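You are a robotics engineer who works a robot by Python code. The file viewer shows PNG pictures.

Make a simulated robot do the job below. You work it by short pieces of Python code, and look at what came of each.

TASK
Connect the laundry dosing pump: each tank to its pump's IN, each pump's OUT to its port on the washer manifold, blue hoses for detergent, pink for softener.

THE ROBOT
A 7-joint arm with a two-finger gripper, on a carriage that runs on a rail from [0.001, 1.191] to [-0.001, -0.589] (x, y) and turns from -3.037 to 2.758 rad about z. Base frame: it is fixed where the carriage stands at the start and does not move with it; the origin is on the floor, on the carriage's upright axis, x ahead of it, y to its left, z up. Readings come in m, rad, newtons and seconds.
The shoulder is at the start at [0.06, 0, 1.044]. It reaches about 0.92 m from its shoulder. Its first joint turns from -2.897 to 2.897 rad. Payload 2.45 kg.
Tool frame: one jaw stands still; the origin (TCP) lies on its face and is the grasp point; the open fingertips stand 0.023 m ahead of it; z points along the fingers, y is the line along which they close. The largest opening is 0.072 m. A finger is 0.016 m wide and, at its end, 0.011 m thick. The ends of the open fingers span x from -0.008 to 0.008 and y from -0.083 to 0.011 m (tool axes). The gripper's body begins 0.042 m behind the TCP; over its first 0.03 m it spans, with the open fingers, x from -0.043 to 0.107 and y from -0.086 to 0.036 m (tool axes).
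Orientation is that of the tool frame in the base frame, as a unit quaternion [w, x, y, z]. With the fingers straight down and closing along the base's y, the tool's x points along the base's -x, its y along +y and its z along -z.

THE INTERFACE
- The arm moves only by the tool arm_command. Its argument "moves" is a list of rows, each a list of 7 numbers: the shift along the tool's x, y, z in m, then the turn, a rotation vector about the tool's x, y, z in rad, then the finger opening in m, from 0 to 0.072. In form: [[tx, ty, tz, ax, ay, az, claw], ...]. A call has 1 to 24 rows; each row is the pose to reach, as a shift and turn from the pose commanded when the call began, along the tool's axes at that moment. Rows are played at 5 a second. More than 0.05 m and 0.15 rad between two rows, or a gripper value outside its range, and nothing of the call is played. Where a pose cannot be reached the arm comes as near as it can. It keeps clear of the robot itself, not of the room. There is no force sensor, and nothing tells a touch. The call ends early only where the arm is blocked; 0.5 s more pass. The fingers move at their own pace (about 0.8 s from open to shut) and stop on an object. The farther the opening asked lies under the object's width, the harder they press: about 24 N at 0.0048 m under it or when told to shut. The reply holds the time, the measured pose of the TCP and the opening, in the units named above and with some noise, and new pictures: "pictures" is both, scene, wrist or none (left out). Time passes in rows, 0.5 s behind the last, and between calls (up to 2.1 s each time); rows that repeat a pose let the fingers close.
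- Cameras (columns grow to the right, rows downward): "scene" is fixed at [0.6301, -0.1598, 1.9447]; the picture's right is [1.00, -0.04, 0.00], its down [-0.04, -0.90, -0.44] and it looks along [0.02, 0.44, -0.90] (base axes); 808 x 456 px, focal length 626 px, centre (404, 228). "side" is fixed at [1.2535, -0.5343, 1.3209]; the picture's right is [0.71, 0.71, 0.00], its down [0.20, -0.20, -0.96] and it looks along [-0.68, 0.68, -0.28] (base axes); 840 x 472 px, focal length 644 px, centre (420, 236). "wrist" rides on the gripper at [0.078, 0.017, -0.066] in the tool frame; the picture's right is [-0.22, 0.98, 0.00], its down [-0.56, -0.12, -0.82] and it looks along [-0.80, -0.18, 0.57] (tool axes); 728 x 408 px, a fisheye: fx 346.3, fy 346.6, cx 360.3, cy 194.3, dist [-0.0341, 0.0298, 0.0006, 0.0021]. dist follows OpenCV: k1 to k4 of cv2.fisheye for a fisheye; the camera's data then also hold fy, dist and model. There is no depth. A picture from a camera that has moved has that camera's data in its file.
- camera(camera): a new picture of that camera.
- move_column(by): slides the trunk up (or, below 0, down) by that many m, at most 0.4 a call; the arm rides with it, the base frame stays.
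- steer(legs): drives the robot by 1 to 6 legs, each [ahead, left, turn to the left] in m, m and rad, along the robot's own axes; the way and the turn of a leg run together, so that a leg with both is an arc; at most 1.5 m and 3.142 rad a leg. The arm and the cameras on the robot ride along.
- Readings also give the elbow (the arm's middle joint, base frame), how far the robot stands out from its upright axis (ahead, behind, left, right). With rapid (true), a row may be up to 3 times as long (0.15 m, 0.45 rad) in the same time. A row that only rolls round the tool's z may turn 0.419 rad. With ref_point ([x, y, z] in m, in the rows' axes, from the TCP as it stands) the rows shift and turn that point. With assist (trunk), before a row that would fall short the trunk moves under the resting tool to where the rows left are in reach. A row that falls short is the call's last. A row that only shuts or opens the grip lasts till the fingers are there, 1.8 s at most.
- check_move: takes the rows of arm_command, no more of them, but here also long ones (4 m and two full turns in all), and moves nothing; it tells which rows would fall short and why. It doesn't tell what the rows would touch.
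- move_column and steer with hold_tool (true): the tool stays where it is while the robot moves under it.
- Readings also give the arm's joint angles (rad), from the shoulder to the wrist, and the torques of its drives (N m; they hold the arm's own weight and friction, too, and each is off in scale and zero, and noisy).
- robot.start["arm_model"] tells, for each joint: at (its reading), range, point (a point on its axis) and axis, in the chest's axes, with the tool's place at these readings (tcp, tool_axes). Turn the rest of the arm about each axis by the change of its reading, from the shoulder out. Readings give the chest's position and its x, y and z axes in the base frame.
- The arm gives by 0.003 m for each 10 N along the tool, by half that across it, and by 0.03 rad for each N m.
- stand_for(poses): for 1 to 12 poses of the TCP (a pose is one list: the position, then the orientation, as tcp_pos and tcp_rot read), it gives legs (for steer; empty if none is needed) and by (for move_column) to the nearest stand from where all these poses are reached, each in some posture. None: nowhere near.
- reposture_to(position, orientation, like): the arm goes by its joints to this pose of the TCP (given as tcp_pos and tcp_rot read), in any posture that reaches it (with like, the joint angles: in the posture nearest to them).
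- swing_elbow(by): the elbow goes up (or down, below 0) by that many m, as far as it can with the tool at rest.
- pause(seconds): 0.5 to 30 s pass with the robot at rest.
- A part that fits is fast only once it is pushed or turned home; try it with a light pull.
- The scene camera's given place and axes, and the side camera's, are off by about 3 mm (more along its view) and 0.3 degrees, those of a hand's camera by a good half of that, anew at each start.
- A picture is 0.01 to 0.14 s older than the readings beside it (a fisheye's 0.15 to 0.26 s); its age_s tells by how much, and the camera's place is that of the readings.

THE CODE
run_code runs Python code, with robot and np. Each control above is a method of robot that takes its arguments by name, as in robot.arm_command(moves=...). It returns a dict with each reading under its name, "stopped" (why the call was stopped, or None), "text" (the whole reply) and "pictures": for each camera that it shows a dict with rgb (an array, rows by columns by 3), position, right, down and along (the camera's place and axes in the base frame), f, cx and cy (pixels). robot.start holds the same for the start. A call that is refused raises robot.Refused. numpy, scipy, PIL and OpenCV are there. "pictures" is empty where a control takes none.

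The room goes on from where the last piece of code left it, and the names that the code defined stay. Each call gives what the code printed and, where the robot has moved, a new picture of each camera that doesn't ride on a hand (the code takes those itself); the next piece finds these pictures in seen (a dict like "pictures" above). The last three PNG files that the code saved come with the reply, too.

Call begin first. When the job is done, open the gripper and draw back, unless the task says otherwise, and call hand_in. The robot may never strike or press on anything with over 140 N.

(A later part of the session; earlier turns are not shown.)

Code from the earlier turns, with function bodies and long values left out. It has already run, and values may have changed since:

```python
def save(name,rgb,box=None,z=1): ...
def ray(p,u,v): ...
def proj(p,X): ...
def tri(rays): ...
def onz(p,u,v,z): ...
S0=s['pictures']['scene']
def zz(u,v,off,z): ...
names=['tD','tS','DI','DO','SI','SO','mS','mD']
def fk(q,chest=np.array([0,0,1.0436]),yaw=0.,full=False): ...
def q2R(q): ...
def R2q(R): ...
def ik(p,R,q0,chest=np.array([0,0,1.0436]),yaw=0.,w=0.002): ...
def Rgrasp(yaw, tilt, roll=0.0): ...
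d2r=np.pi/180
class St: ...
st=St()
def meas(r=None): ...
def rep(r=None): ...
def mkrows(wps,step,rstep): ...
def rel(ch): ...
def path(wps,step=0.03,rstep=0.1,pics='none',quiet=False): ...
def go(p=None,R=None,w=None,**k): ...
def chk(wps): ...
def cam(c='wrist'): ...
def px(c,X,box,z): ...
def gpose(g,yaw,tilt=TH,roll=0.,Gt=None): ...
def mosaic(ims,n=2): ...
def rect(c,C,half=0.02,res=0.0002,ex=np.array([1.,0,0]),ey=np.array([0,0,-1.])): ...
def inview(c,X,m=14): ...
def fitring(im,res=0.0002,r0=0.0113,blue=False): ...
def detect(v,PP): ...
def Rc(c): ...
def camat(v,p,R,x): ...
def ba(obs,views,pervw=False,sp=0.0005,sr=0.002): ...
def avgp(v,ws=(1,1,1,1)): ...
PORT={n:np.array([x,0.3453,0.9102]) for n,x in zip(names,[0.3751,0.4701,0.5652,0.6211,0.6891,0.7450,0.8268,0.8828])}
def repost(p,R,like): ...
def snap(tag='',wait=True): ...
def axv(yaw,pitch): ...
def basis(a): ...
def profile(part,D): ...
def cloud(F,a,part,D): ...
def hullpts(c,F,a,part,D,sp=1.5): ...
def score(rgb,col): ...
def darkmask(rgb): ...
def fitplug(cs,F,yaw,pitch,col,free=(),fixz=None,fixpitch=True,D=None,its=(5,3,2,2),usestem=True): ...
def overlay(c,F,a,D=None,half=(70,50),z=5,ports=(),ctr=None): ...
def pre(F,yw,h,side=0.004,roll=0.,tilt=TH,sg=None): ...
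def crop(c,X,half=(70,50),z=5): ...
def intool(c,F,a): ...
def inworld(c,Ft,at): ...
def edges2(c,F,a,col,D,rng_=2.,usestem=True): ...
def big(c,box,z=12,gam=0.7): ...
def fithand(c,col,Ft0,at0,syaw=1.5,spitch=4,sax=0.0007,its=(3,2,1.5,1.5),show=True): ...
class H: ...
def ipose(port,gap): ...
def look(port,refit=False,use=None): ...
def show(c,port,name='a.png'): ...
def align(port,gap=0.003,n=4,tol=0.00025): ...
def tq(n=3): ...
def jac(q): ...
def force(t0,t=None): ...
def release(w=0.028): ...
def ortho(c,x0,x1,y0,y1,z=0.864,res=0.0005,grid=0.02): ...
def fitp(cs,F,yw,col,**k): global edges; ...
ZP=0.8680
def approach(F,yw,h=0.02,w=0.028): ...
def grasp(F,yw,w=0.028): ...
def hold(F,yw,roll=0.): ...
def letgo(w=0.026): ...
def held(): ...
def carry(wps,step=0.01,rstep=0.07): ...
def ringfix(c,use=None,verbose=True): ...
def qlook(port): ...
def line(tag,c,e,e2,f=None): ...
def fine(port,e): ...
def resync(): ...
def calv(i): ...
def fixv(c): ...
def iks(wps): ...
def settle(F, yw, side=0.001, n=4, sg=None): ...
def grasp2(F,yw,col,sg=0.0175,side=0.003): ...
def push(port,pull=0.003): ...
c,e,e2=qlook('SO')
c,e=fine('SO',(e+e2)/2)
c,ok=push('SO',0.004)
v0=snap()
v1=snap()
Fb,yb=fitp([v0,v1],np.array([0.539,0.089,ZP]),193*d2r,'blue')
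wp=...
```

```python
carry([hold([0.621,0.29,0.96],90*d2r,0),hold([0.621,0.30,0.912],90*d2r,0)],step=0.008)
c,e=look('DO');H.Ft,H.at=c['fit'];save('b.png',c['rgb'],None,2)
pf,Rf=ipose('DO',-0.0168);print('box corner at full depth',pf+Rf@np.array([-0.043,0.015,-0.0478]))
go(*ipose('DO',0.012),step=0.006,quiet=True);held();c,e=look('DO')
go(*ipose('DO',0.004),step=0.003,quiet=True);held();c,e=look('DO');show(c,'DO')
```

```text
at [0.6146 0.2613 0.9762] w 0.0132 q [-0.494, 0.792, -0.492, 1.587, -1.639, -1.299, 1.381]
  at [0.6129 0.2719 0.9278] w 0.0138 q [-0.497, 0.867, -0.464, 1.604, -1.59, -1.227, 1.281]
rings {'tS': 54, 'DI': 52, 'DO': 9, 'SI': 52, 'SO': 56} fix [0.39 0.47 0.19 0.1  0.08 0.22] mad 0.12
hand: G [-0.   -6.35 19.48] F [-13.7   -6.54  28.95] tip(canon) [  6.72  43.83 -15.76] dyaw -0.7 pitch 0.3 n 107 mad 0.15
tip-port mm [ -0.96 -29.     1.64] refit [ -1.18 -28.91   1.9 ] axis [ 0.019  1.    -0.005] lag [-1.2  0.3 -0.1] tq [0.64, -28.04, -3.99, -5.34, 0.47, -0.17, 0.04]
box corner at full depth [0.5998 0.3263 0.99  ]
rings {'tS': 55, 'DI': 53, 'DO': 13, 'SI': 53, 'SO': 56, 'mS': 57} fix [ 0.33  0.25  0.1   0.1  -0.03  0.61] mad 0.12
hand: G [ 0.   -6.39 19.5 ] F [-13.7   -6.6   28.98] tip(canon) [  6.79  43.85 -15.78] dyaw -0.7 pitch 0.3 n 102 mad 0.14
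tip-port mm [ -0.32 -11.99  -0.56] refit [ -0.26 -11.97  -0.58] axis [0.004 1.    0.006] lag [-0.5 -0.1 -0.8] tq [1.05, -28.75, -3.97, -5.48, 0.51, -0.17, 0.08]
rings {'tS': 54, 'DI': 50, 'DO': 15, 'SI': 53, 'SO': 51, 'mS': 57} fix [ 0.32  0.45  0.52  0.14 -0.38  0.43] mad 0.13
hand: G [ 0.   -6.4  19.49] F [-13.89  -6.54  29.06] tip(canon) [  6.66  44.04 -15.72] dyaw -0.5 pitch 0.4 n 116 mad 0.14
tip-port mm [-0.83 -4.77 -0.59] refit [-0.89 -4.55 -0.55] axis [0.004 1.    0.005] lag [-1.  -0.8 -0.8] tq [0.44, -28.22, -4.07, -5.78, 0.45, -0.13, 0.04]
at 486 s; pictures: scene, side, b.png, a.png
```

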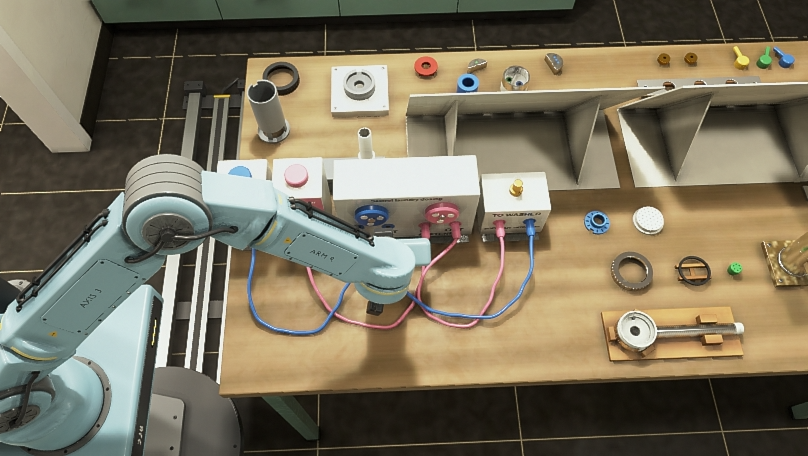

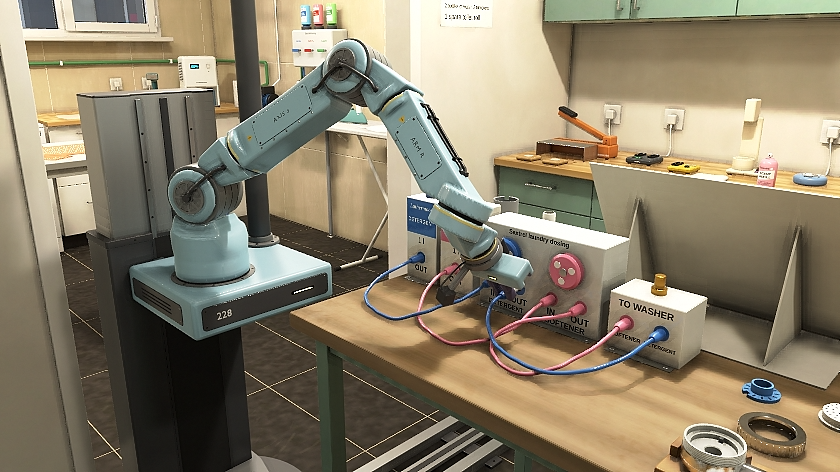

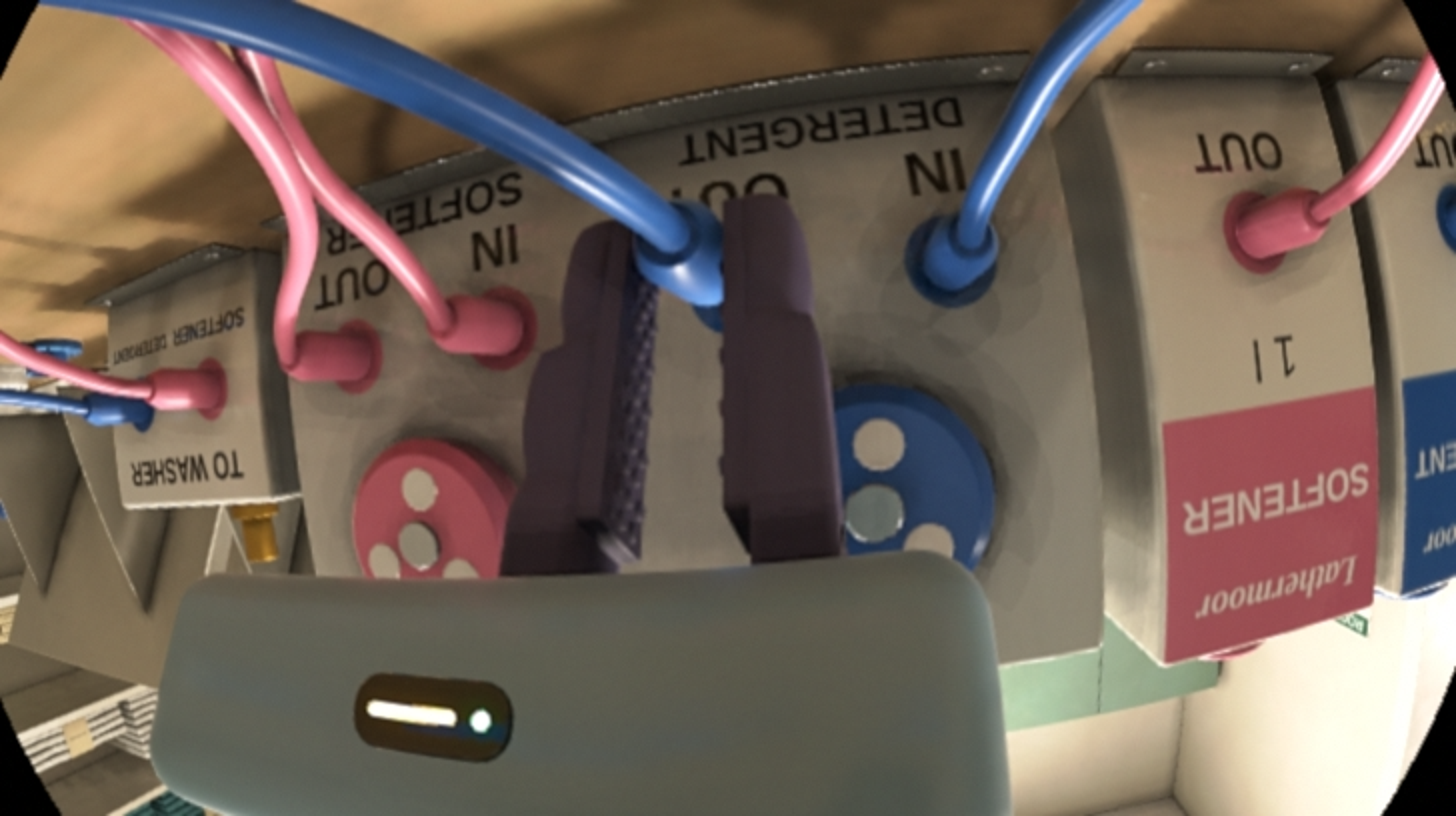

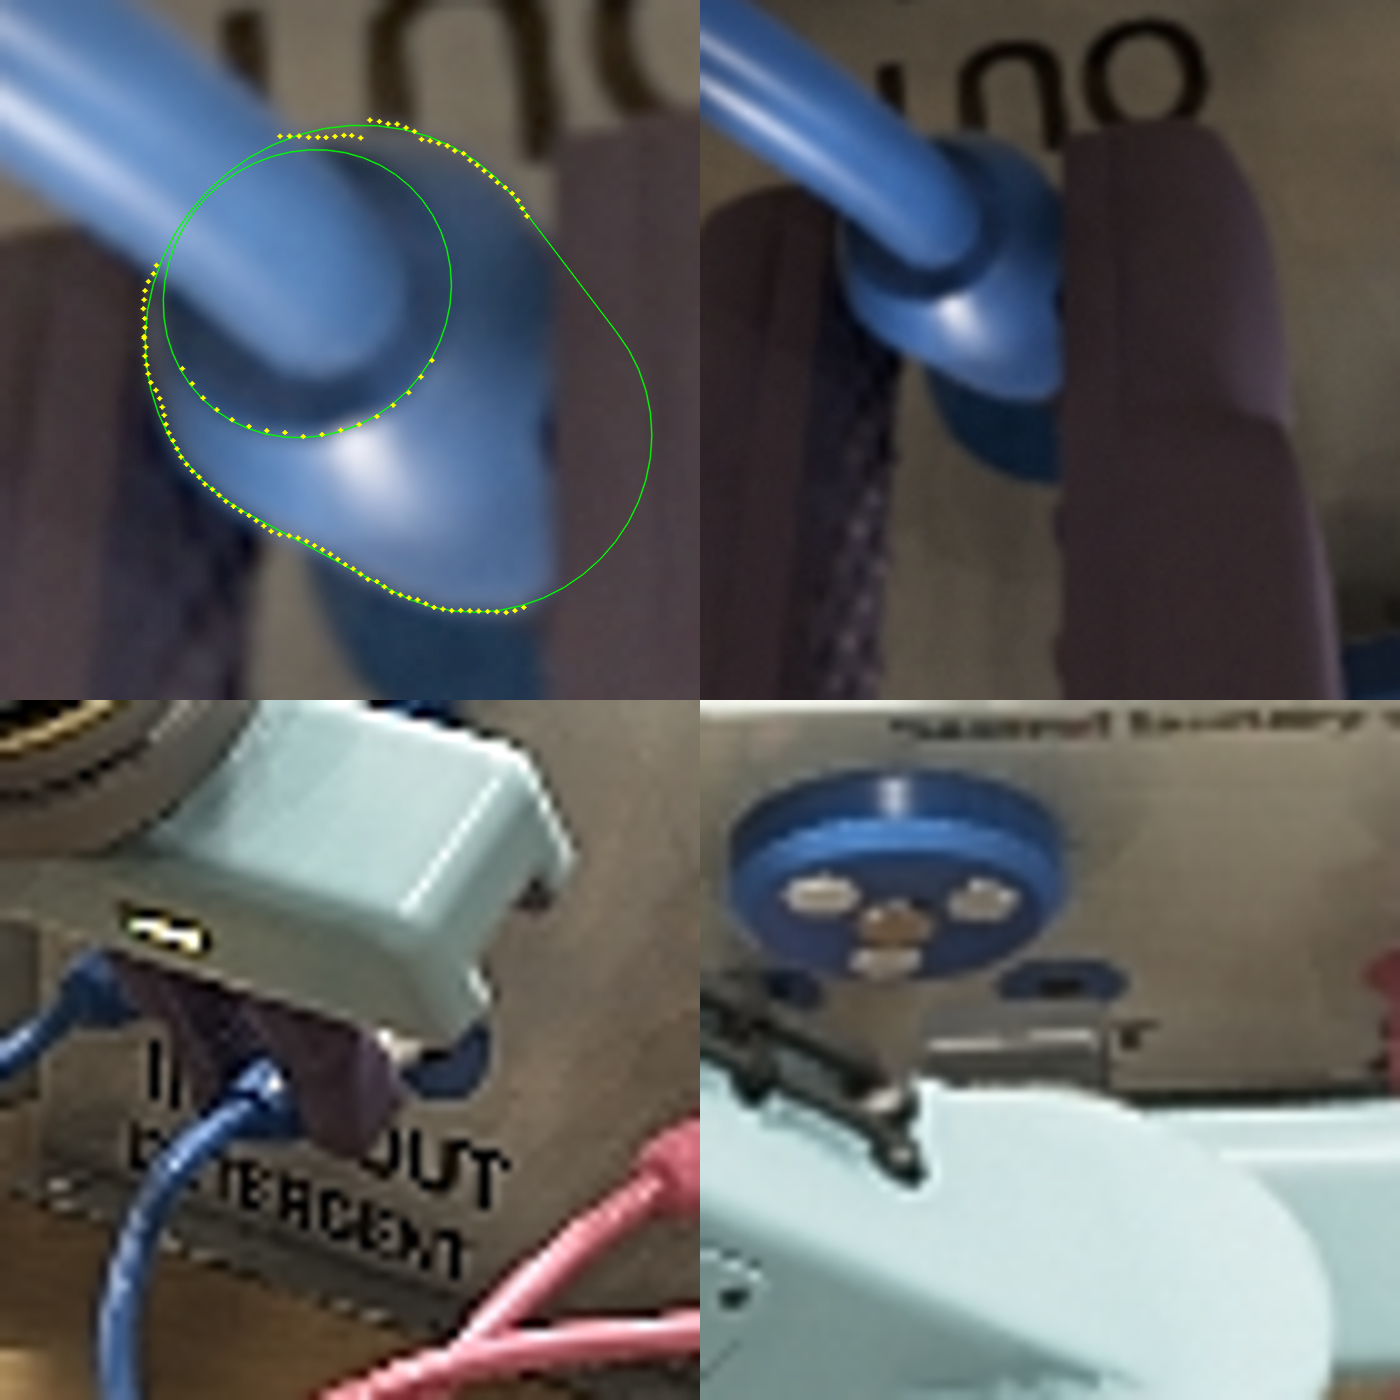

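```python
c,e=fine('DO',e)
c,ok=push('DO',0.0035);print(ok);show(c,'DO')
```

```text
gap 2.0 tip [ 0.46 -2.72  0.12] refit [ 0.23 -2.34  0.22] ax [-0.009  0.003] w 0.0138 
d 5 tip [ 0.27  4.18 -0.04] refit [0.39 4.21 0.01] ax [ 0.001 -0.   ] w 0.0133 F [-1.8  2.2 -0.7]
d 10 tip [ 0.41  8.31 -0.1 ] refit [ 0.26  8.54 -0.01] ax [-0.009  0.003] w 0.0135 F [ 0.5  3.8 -1.8]
d 14 tip [ 0.48 10.37 -0.09] refit [ 0.32 10.9  -0.04] ax [-0.009 -0.   ] w 0.0135 F [ 1.8  6.6 -1. ]
d 18 tip [ 0.52 11.61 -0.09] refit [ 0.37 12.05 -0.01] ax [-0.007 -0.003] w 0.0135 F [ 3.2 11.5 -0.2]
d 20 tip [ 0.5  15.35 -0.09] refit [ 0.28 15.61 -0.07] ax [-0.008 -0.006] w 0.0135 F [ 3.  10.3  1.3]
d 22 tip [ 0.51 16.27 -0.13] refit [ 0.28 16.59 -0.1 ] ax [-0.009 -0.004] w 0.0135 F [ 2.6 10.8 -0.1]
d 24 tip [ 0.54 16.3  -0.12] refit [ 0.25 16.58 -0.08] ax [-0.009 -0.005] w 0.0135 F [ 3.6 13.6  0.2]
d 16.3 tip [ 0.45 16.29 -0.07] refit [ 0.25 16.4  -0.03] ax [-0.009  0.001] w 0.0135 F [-0.8 -2.3  0.3]
d 12.8 tip [ 0.43 16.19 -0.06] refit [ 0.17 16.4   0.01] ax [-0.013  0.008] w 0.0135 F [-2.5 -8.9 -2.7]
d 16.3 tip [ 0.42 16.2  -0.09] refit [ 0.2  16.49 -0.02] ax [-0.01   0.004] w 0.0135 F [-1.  -2.5 -0.7]
True
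at 502 s; pictures: scene, side, a.png
```

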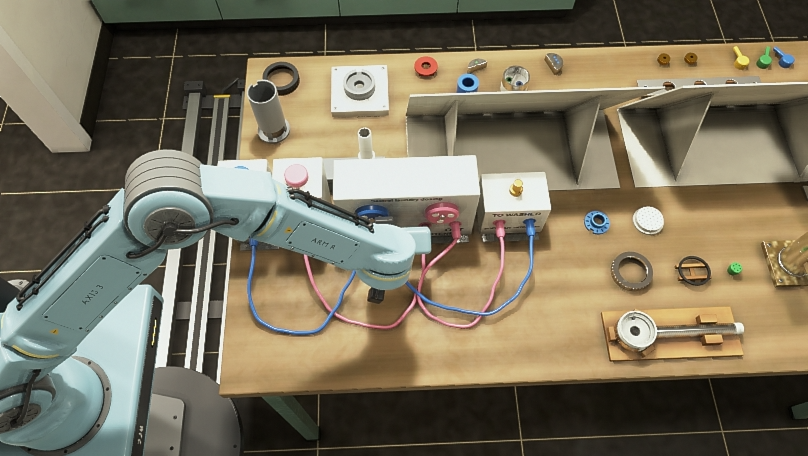

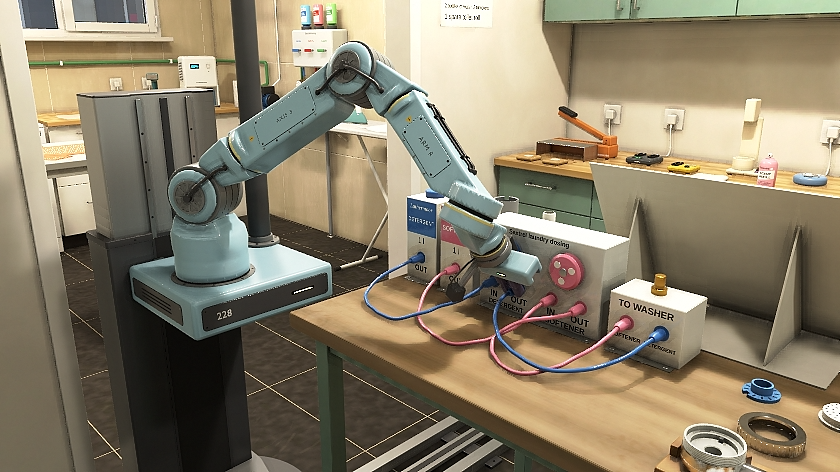

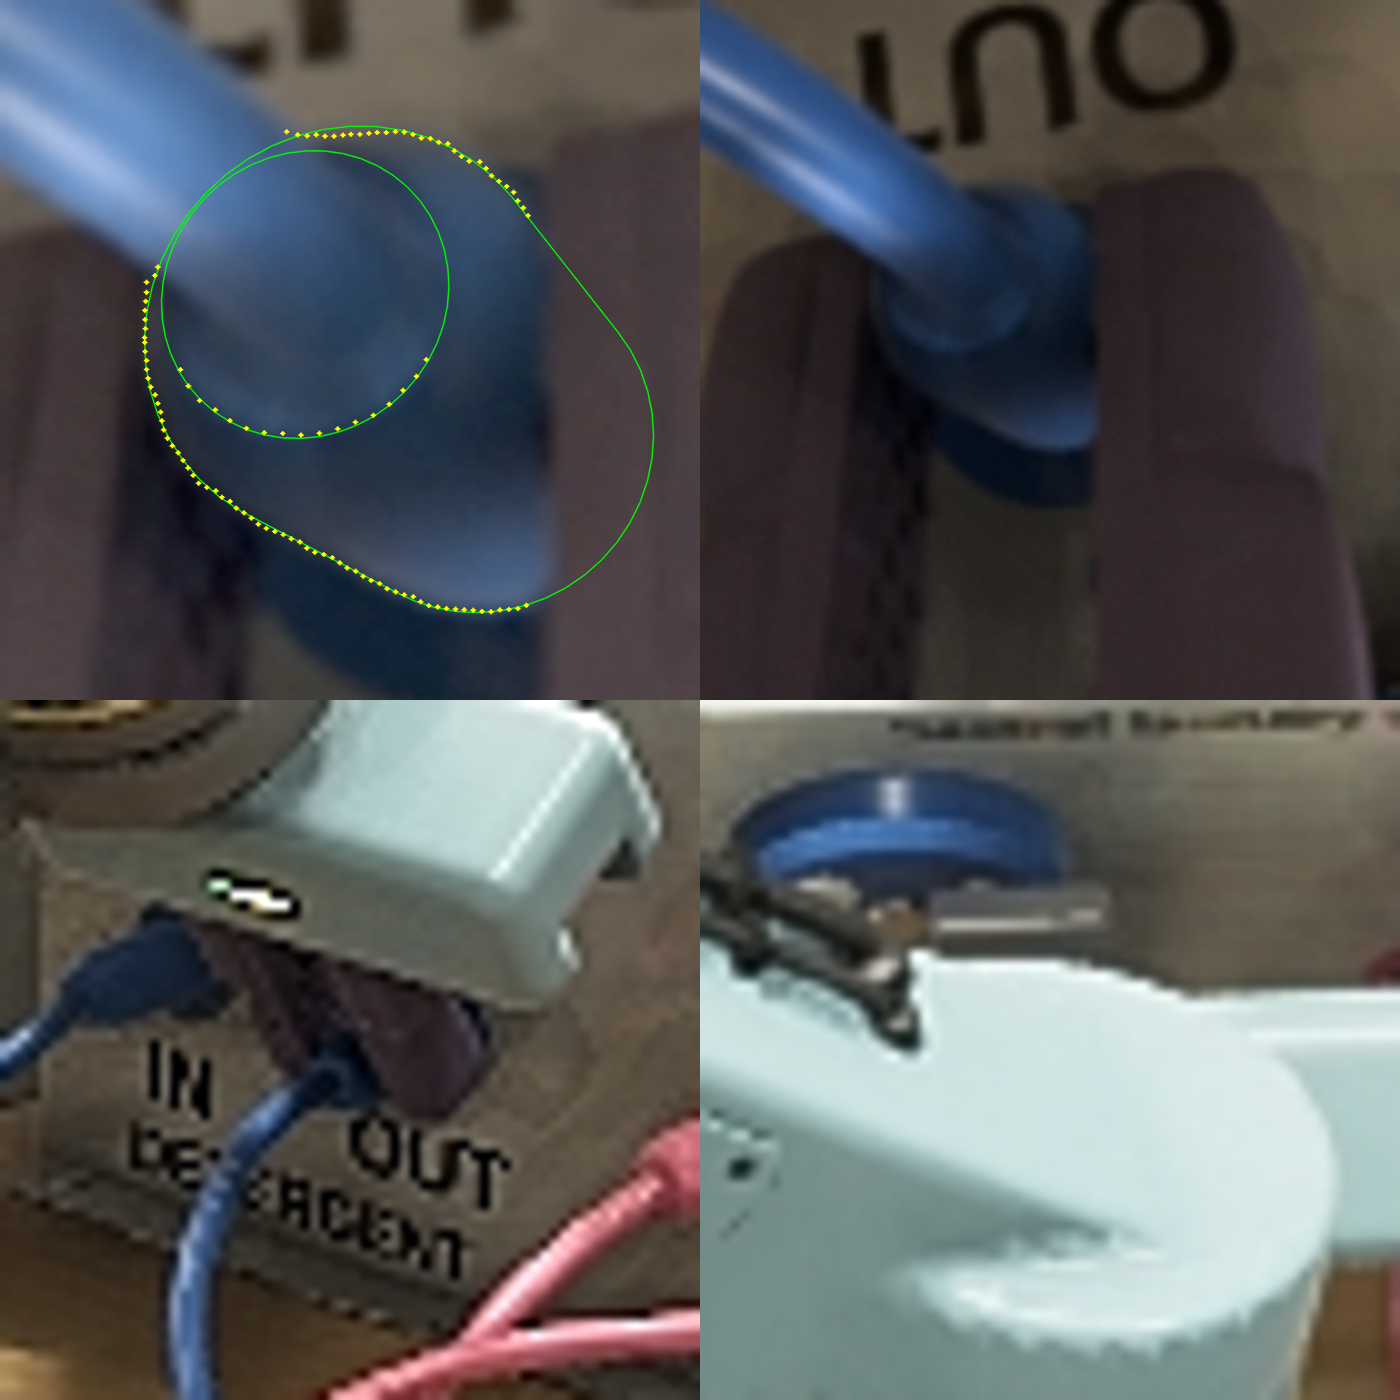

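```python
release()
iv=[]
for g,y in [([0.50,0.25,1.0],100),([0.63,0.24,1.0],90),([0.73,0.24,0.99],80)]:
    go(*gpose(g,y*d2r,12*d2r,(-12 if g[0]>0.7 else 0)*d2r),0.072);iv.append(fixv(snap()))
ims=[]
for n,i in zip(names,[0,0,1,0,1,1,2,2]):
    ims.append(overlay(iv[i],PORT[n]+[0,0.0005,0],np.array([0,1.,0]),half=(40,40),z=4,ctr=PORT[n]-[0,0.012,0]))
raw=[crop(iv[i],PORT[n]-[0,0.012,0],(40,40),4) for n,i in zip(names,[0,0,1,0,1,1,2,2])]
save('a.png',mosaic(raw[:4]+ims[:4]+raw[4:]+ims[4:],4));save('b.png',mosaic([v['rgb'] for v in iv]))
```

```text
t 505.9 tcp [0.6123 0.2617 0.9839] err mm [ 0.7 -0.5  0.3] rot err [ 0.002 -0.002 -0.   ] w 0.0274 q [-0.485, 0.773, -0.475, 1.587, -1.669, -1.3, 1.393] stopped None
t 507.3 tcp [0.4936 0.2459 1.0203] err mm [0.3 1.2 1. ] rot err [ 0.003  0.005 -0.002] w 0.0714 q [-0.878, 0.541, -0.738, 1.899, -2.121, -1.117, 1.456] stopped None
rings {'tD': 57, 'tS': 39, 'DI': 57, 'DO': 57} fix [ 0.49  0.5   0.47  0.47 -0.05  0.44] mad 0.12
t 509.2 tcp [0.6223 0.2356 1.0178] err mm [-0.2 -0.3 -1.5] rot err [-0.001  0.004  0.005] w 0.0714 q [-0.648, 0.782, -0.686, 1.442, -2.011, -1.354, 1.721] stopped None
rings {'DI': 56, 'DO': 19, 'SI': 53} fix [ 0.12  0.39 -0.17  0.05 -0.23  0.11] mad 0.11
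t 510.9 tcp [0.7175 0.2389 1.0061] err mm [-0.6  1.  -1.2] rot err [-0.     0.006 -0.   ] w 0.0714 q [-0.595, 0.939, -0.733, 1.194, -1.969, -1.199, 1.826] stopped None
rings {'DI': 56, 'DO': 56, 'SI': 50, 'SO': 31} fix [ 0.18  0.9  -0.03  0.29 -1.35  0.23] mad 0.11
at 511 s; pictures: scene, side, a.png, b.png
```

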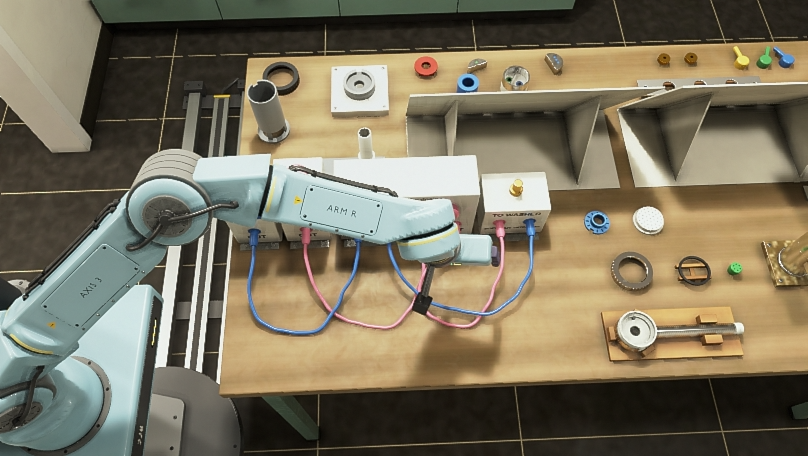

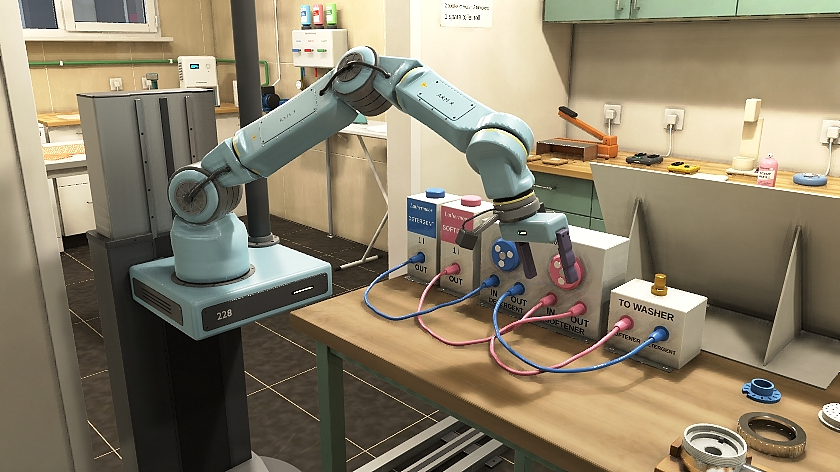

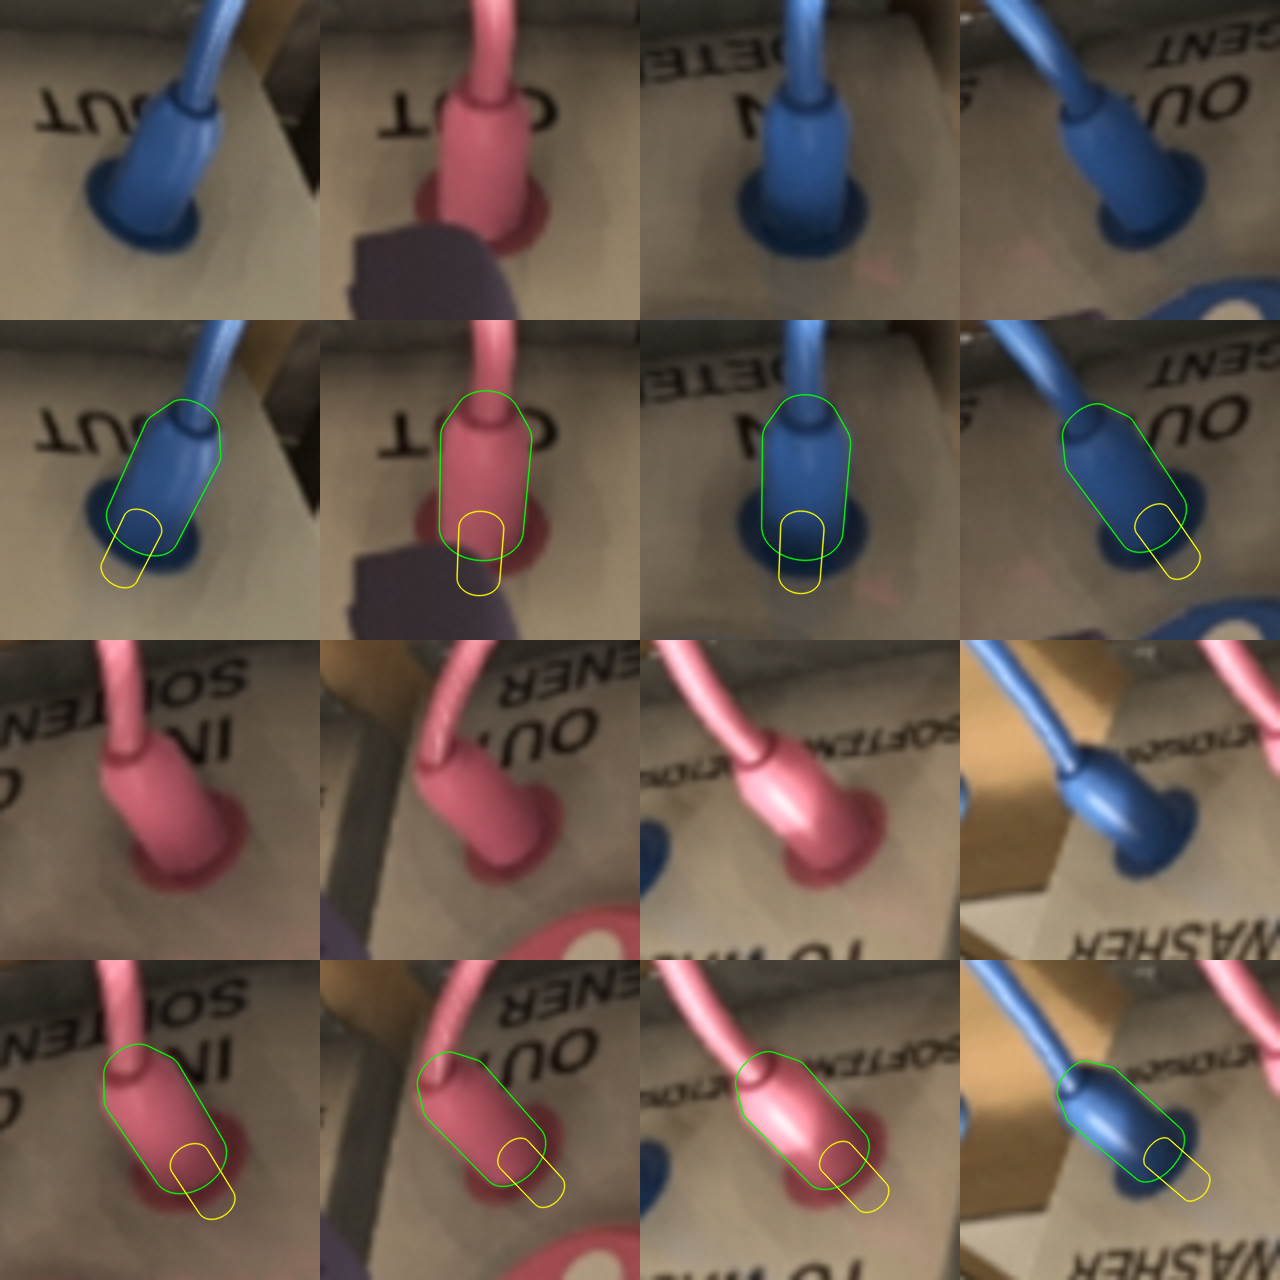

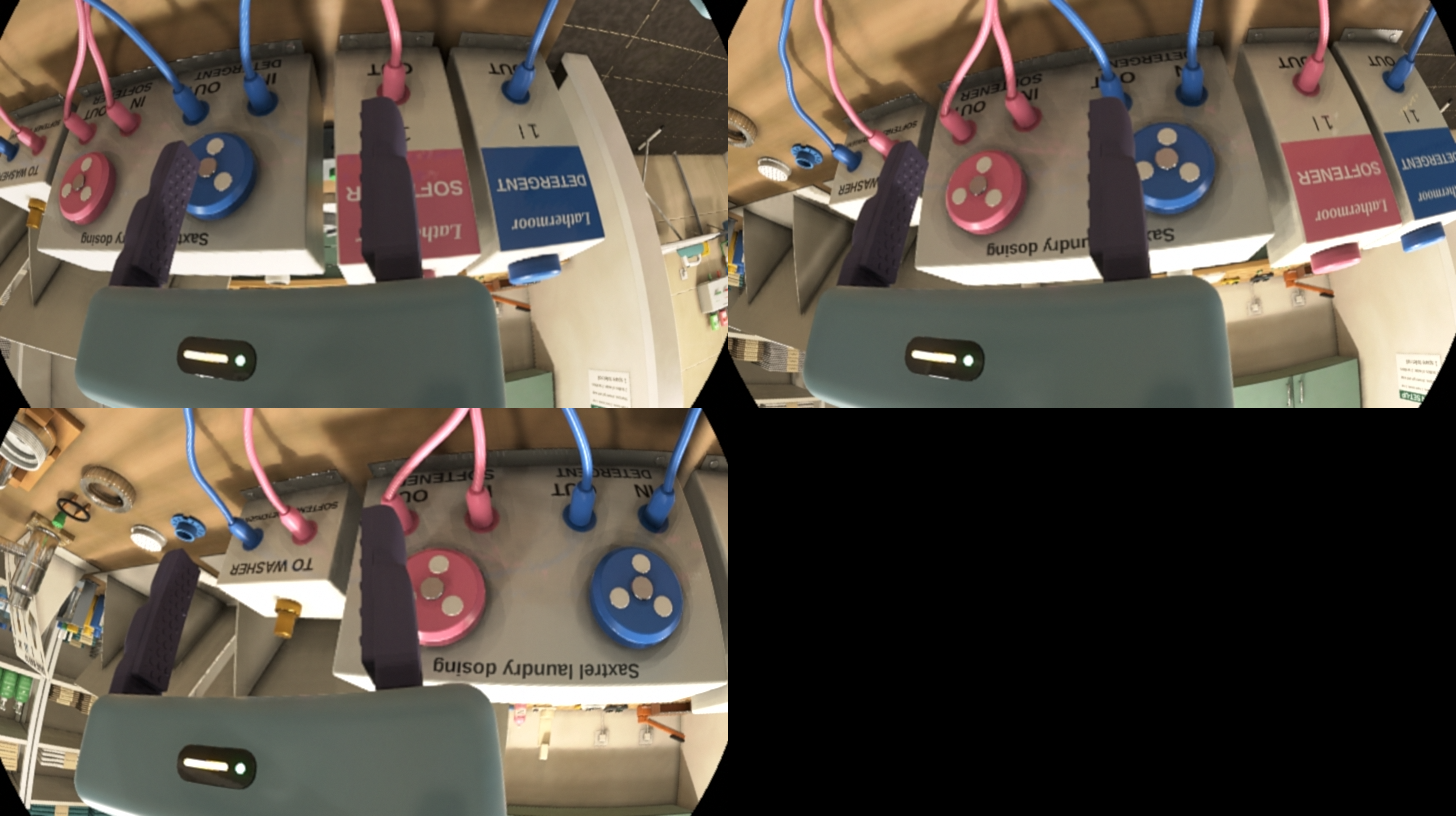

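```python
go(*gpose([0.62,0.12,1.12],90*d2r,12*d2r))
go(*gpose([0.45,-0.12,1.22],100*d2r,10*d2r),0.072)
st.last=robot.pause(seconds=3);rep()
Sc=cam('scene');Dc=cam('side')
save('a.png',np.vstack([S0['rgb'][30:400,200:808],Sc['rgb'][30:400,200:808]]),None,2)
save('b.png',Dc['rgb'],(330,170,730,420),3.5)
```

```text
t 513.2 tcp [0.6119 0.1169 1.1393] err mm [-0.6  1.   0. ] rot err [ 0.002 -0.001 -0.002] w 0.0714 q [-0.482, 0.602, -0.737, 1.368, -2.033, -1.653, 1.761] stopped None
t 515.8 tcp [ 0.4428 -0.1248  1.2383] err mm [-0.4 -0.1 -1.1] rot err [ 0.005 -0.    -0.004] w 0.0714 q [-0.206, 0.271, -0.902, 1.555, -2.208, -1.892, 1.288] stopped None
t 518.8 tcp [ 0.4431 -0.1246  1.238 ] err mm [-0.1  0.1 -1.4] rot err [ 0.005 -0.    -0.003] w 0.0714 q [-0.208, 0.271, -0.902, 1.555, -2.208, -1.892, 1.29] stopped None
at 519 s; pictures: scene, side, a.png, b.png
```

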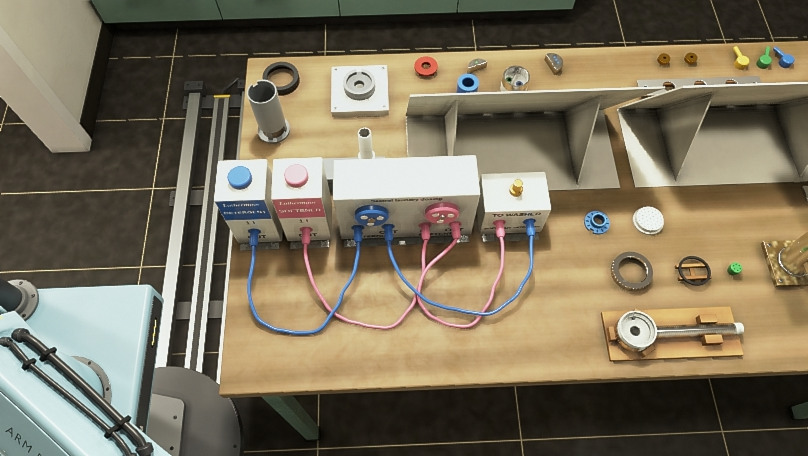

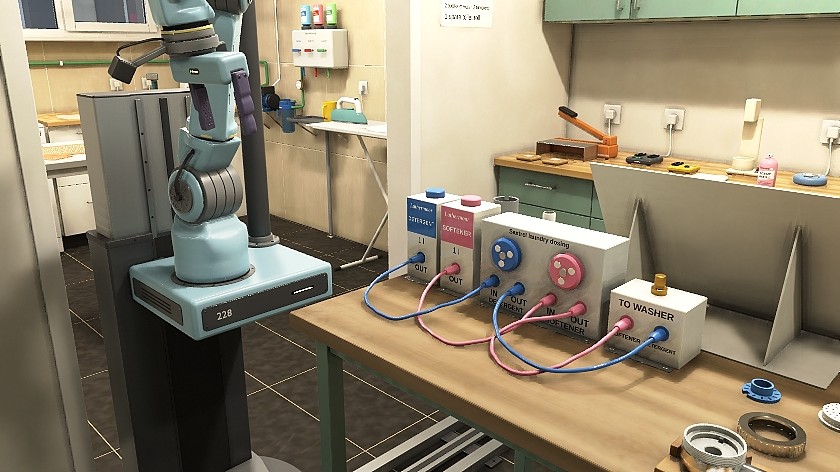

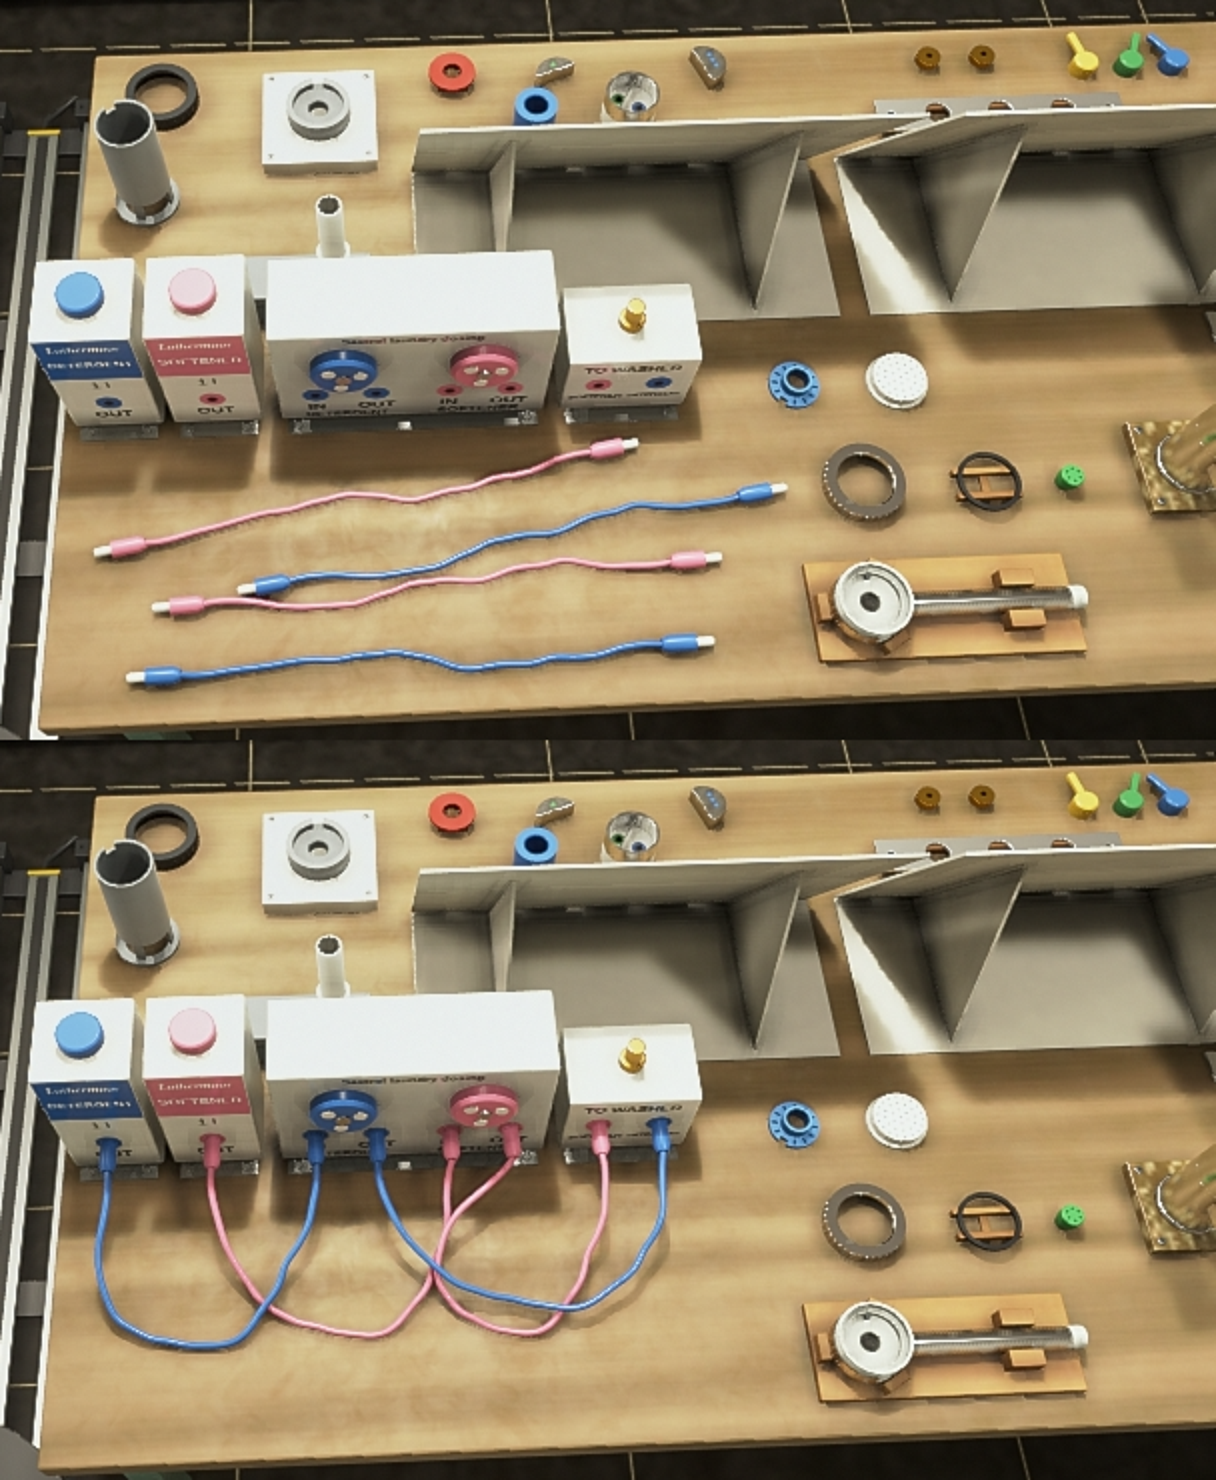

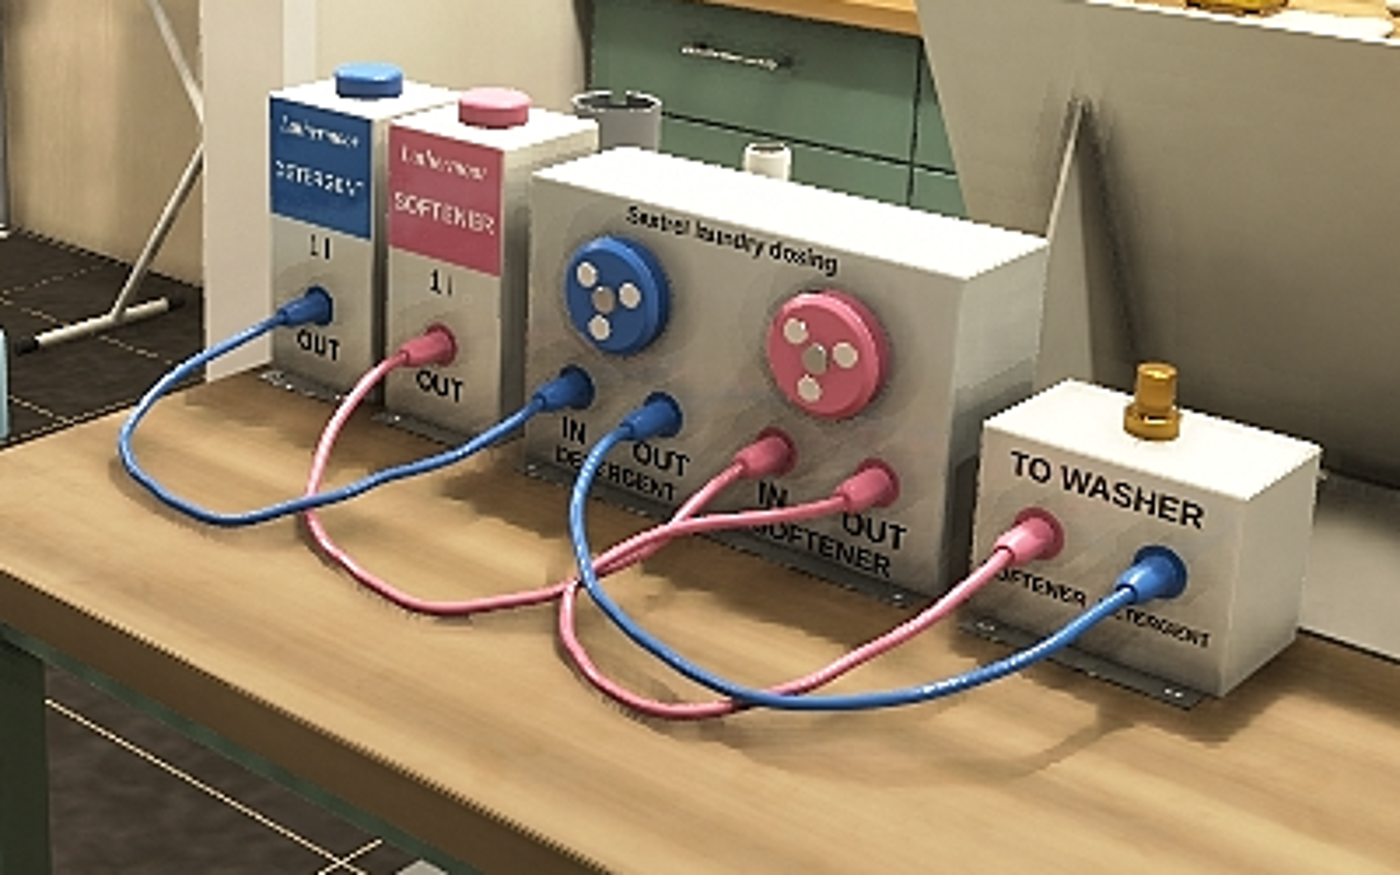

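Request:
hand_in()

```text
Handed in.
```

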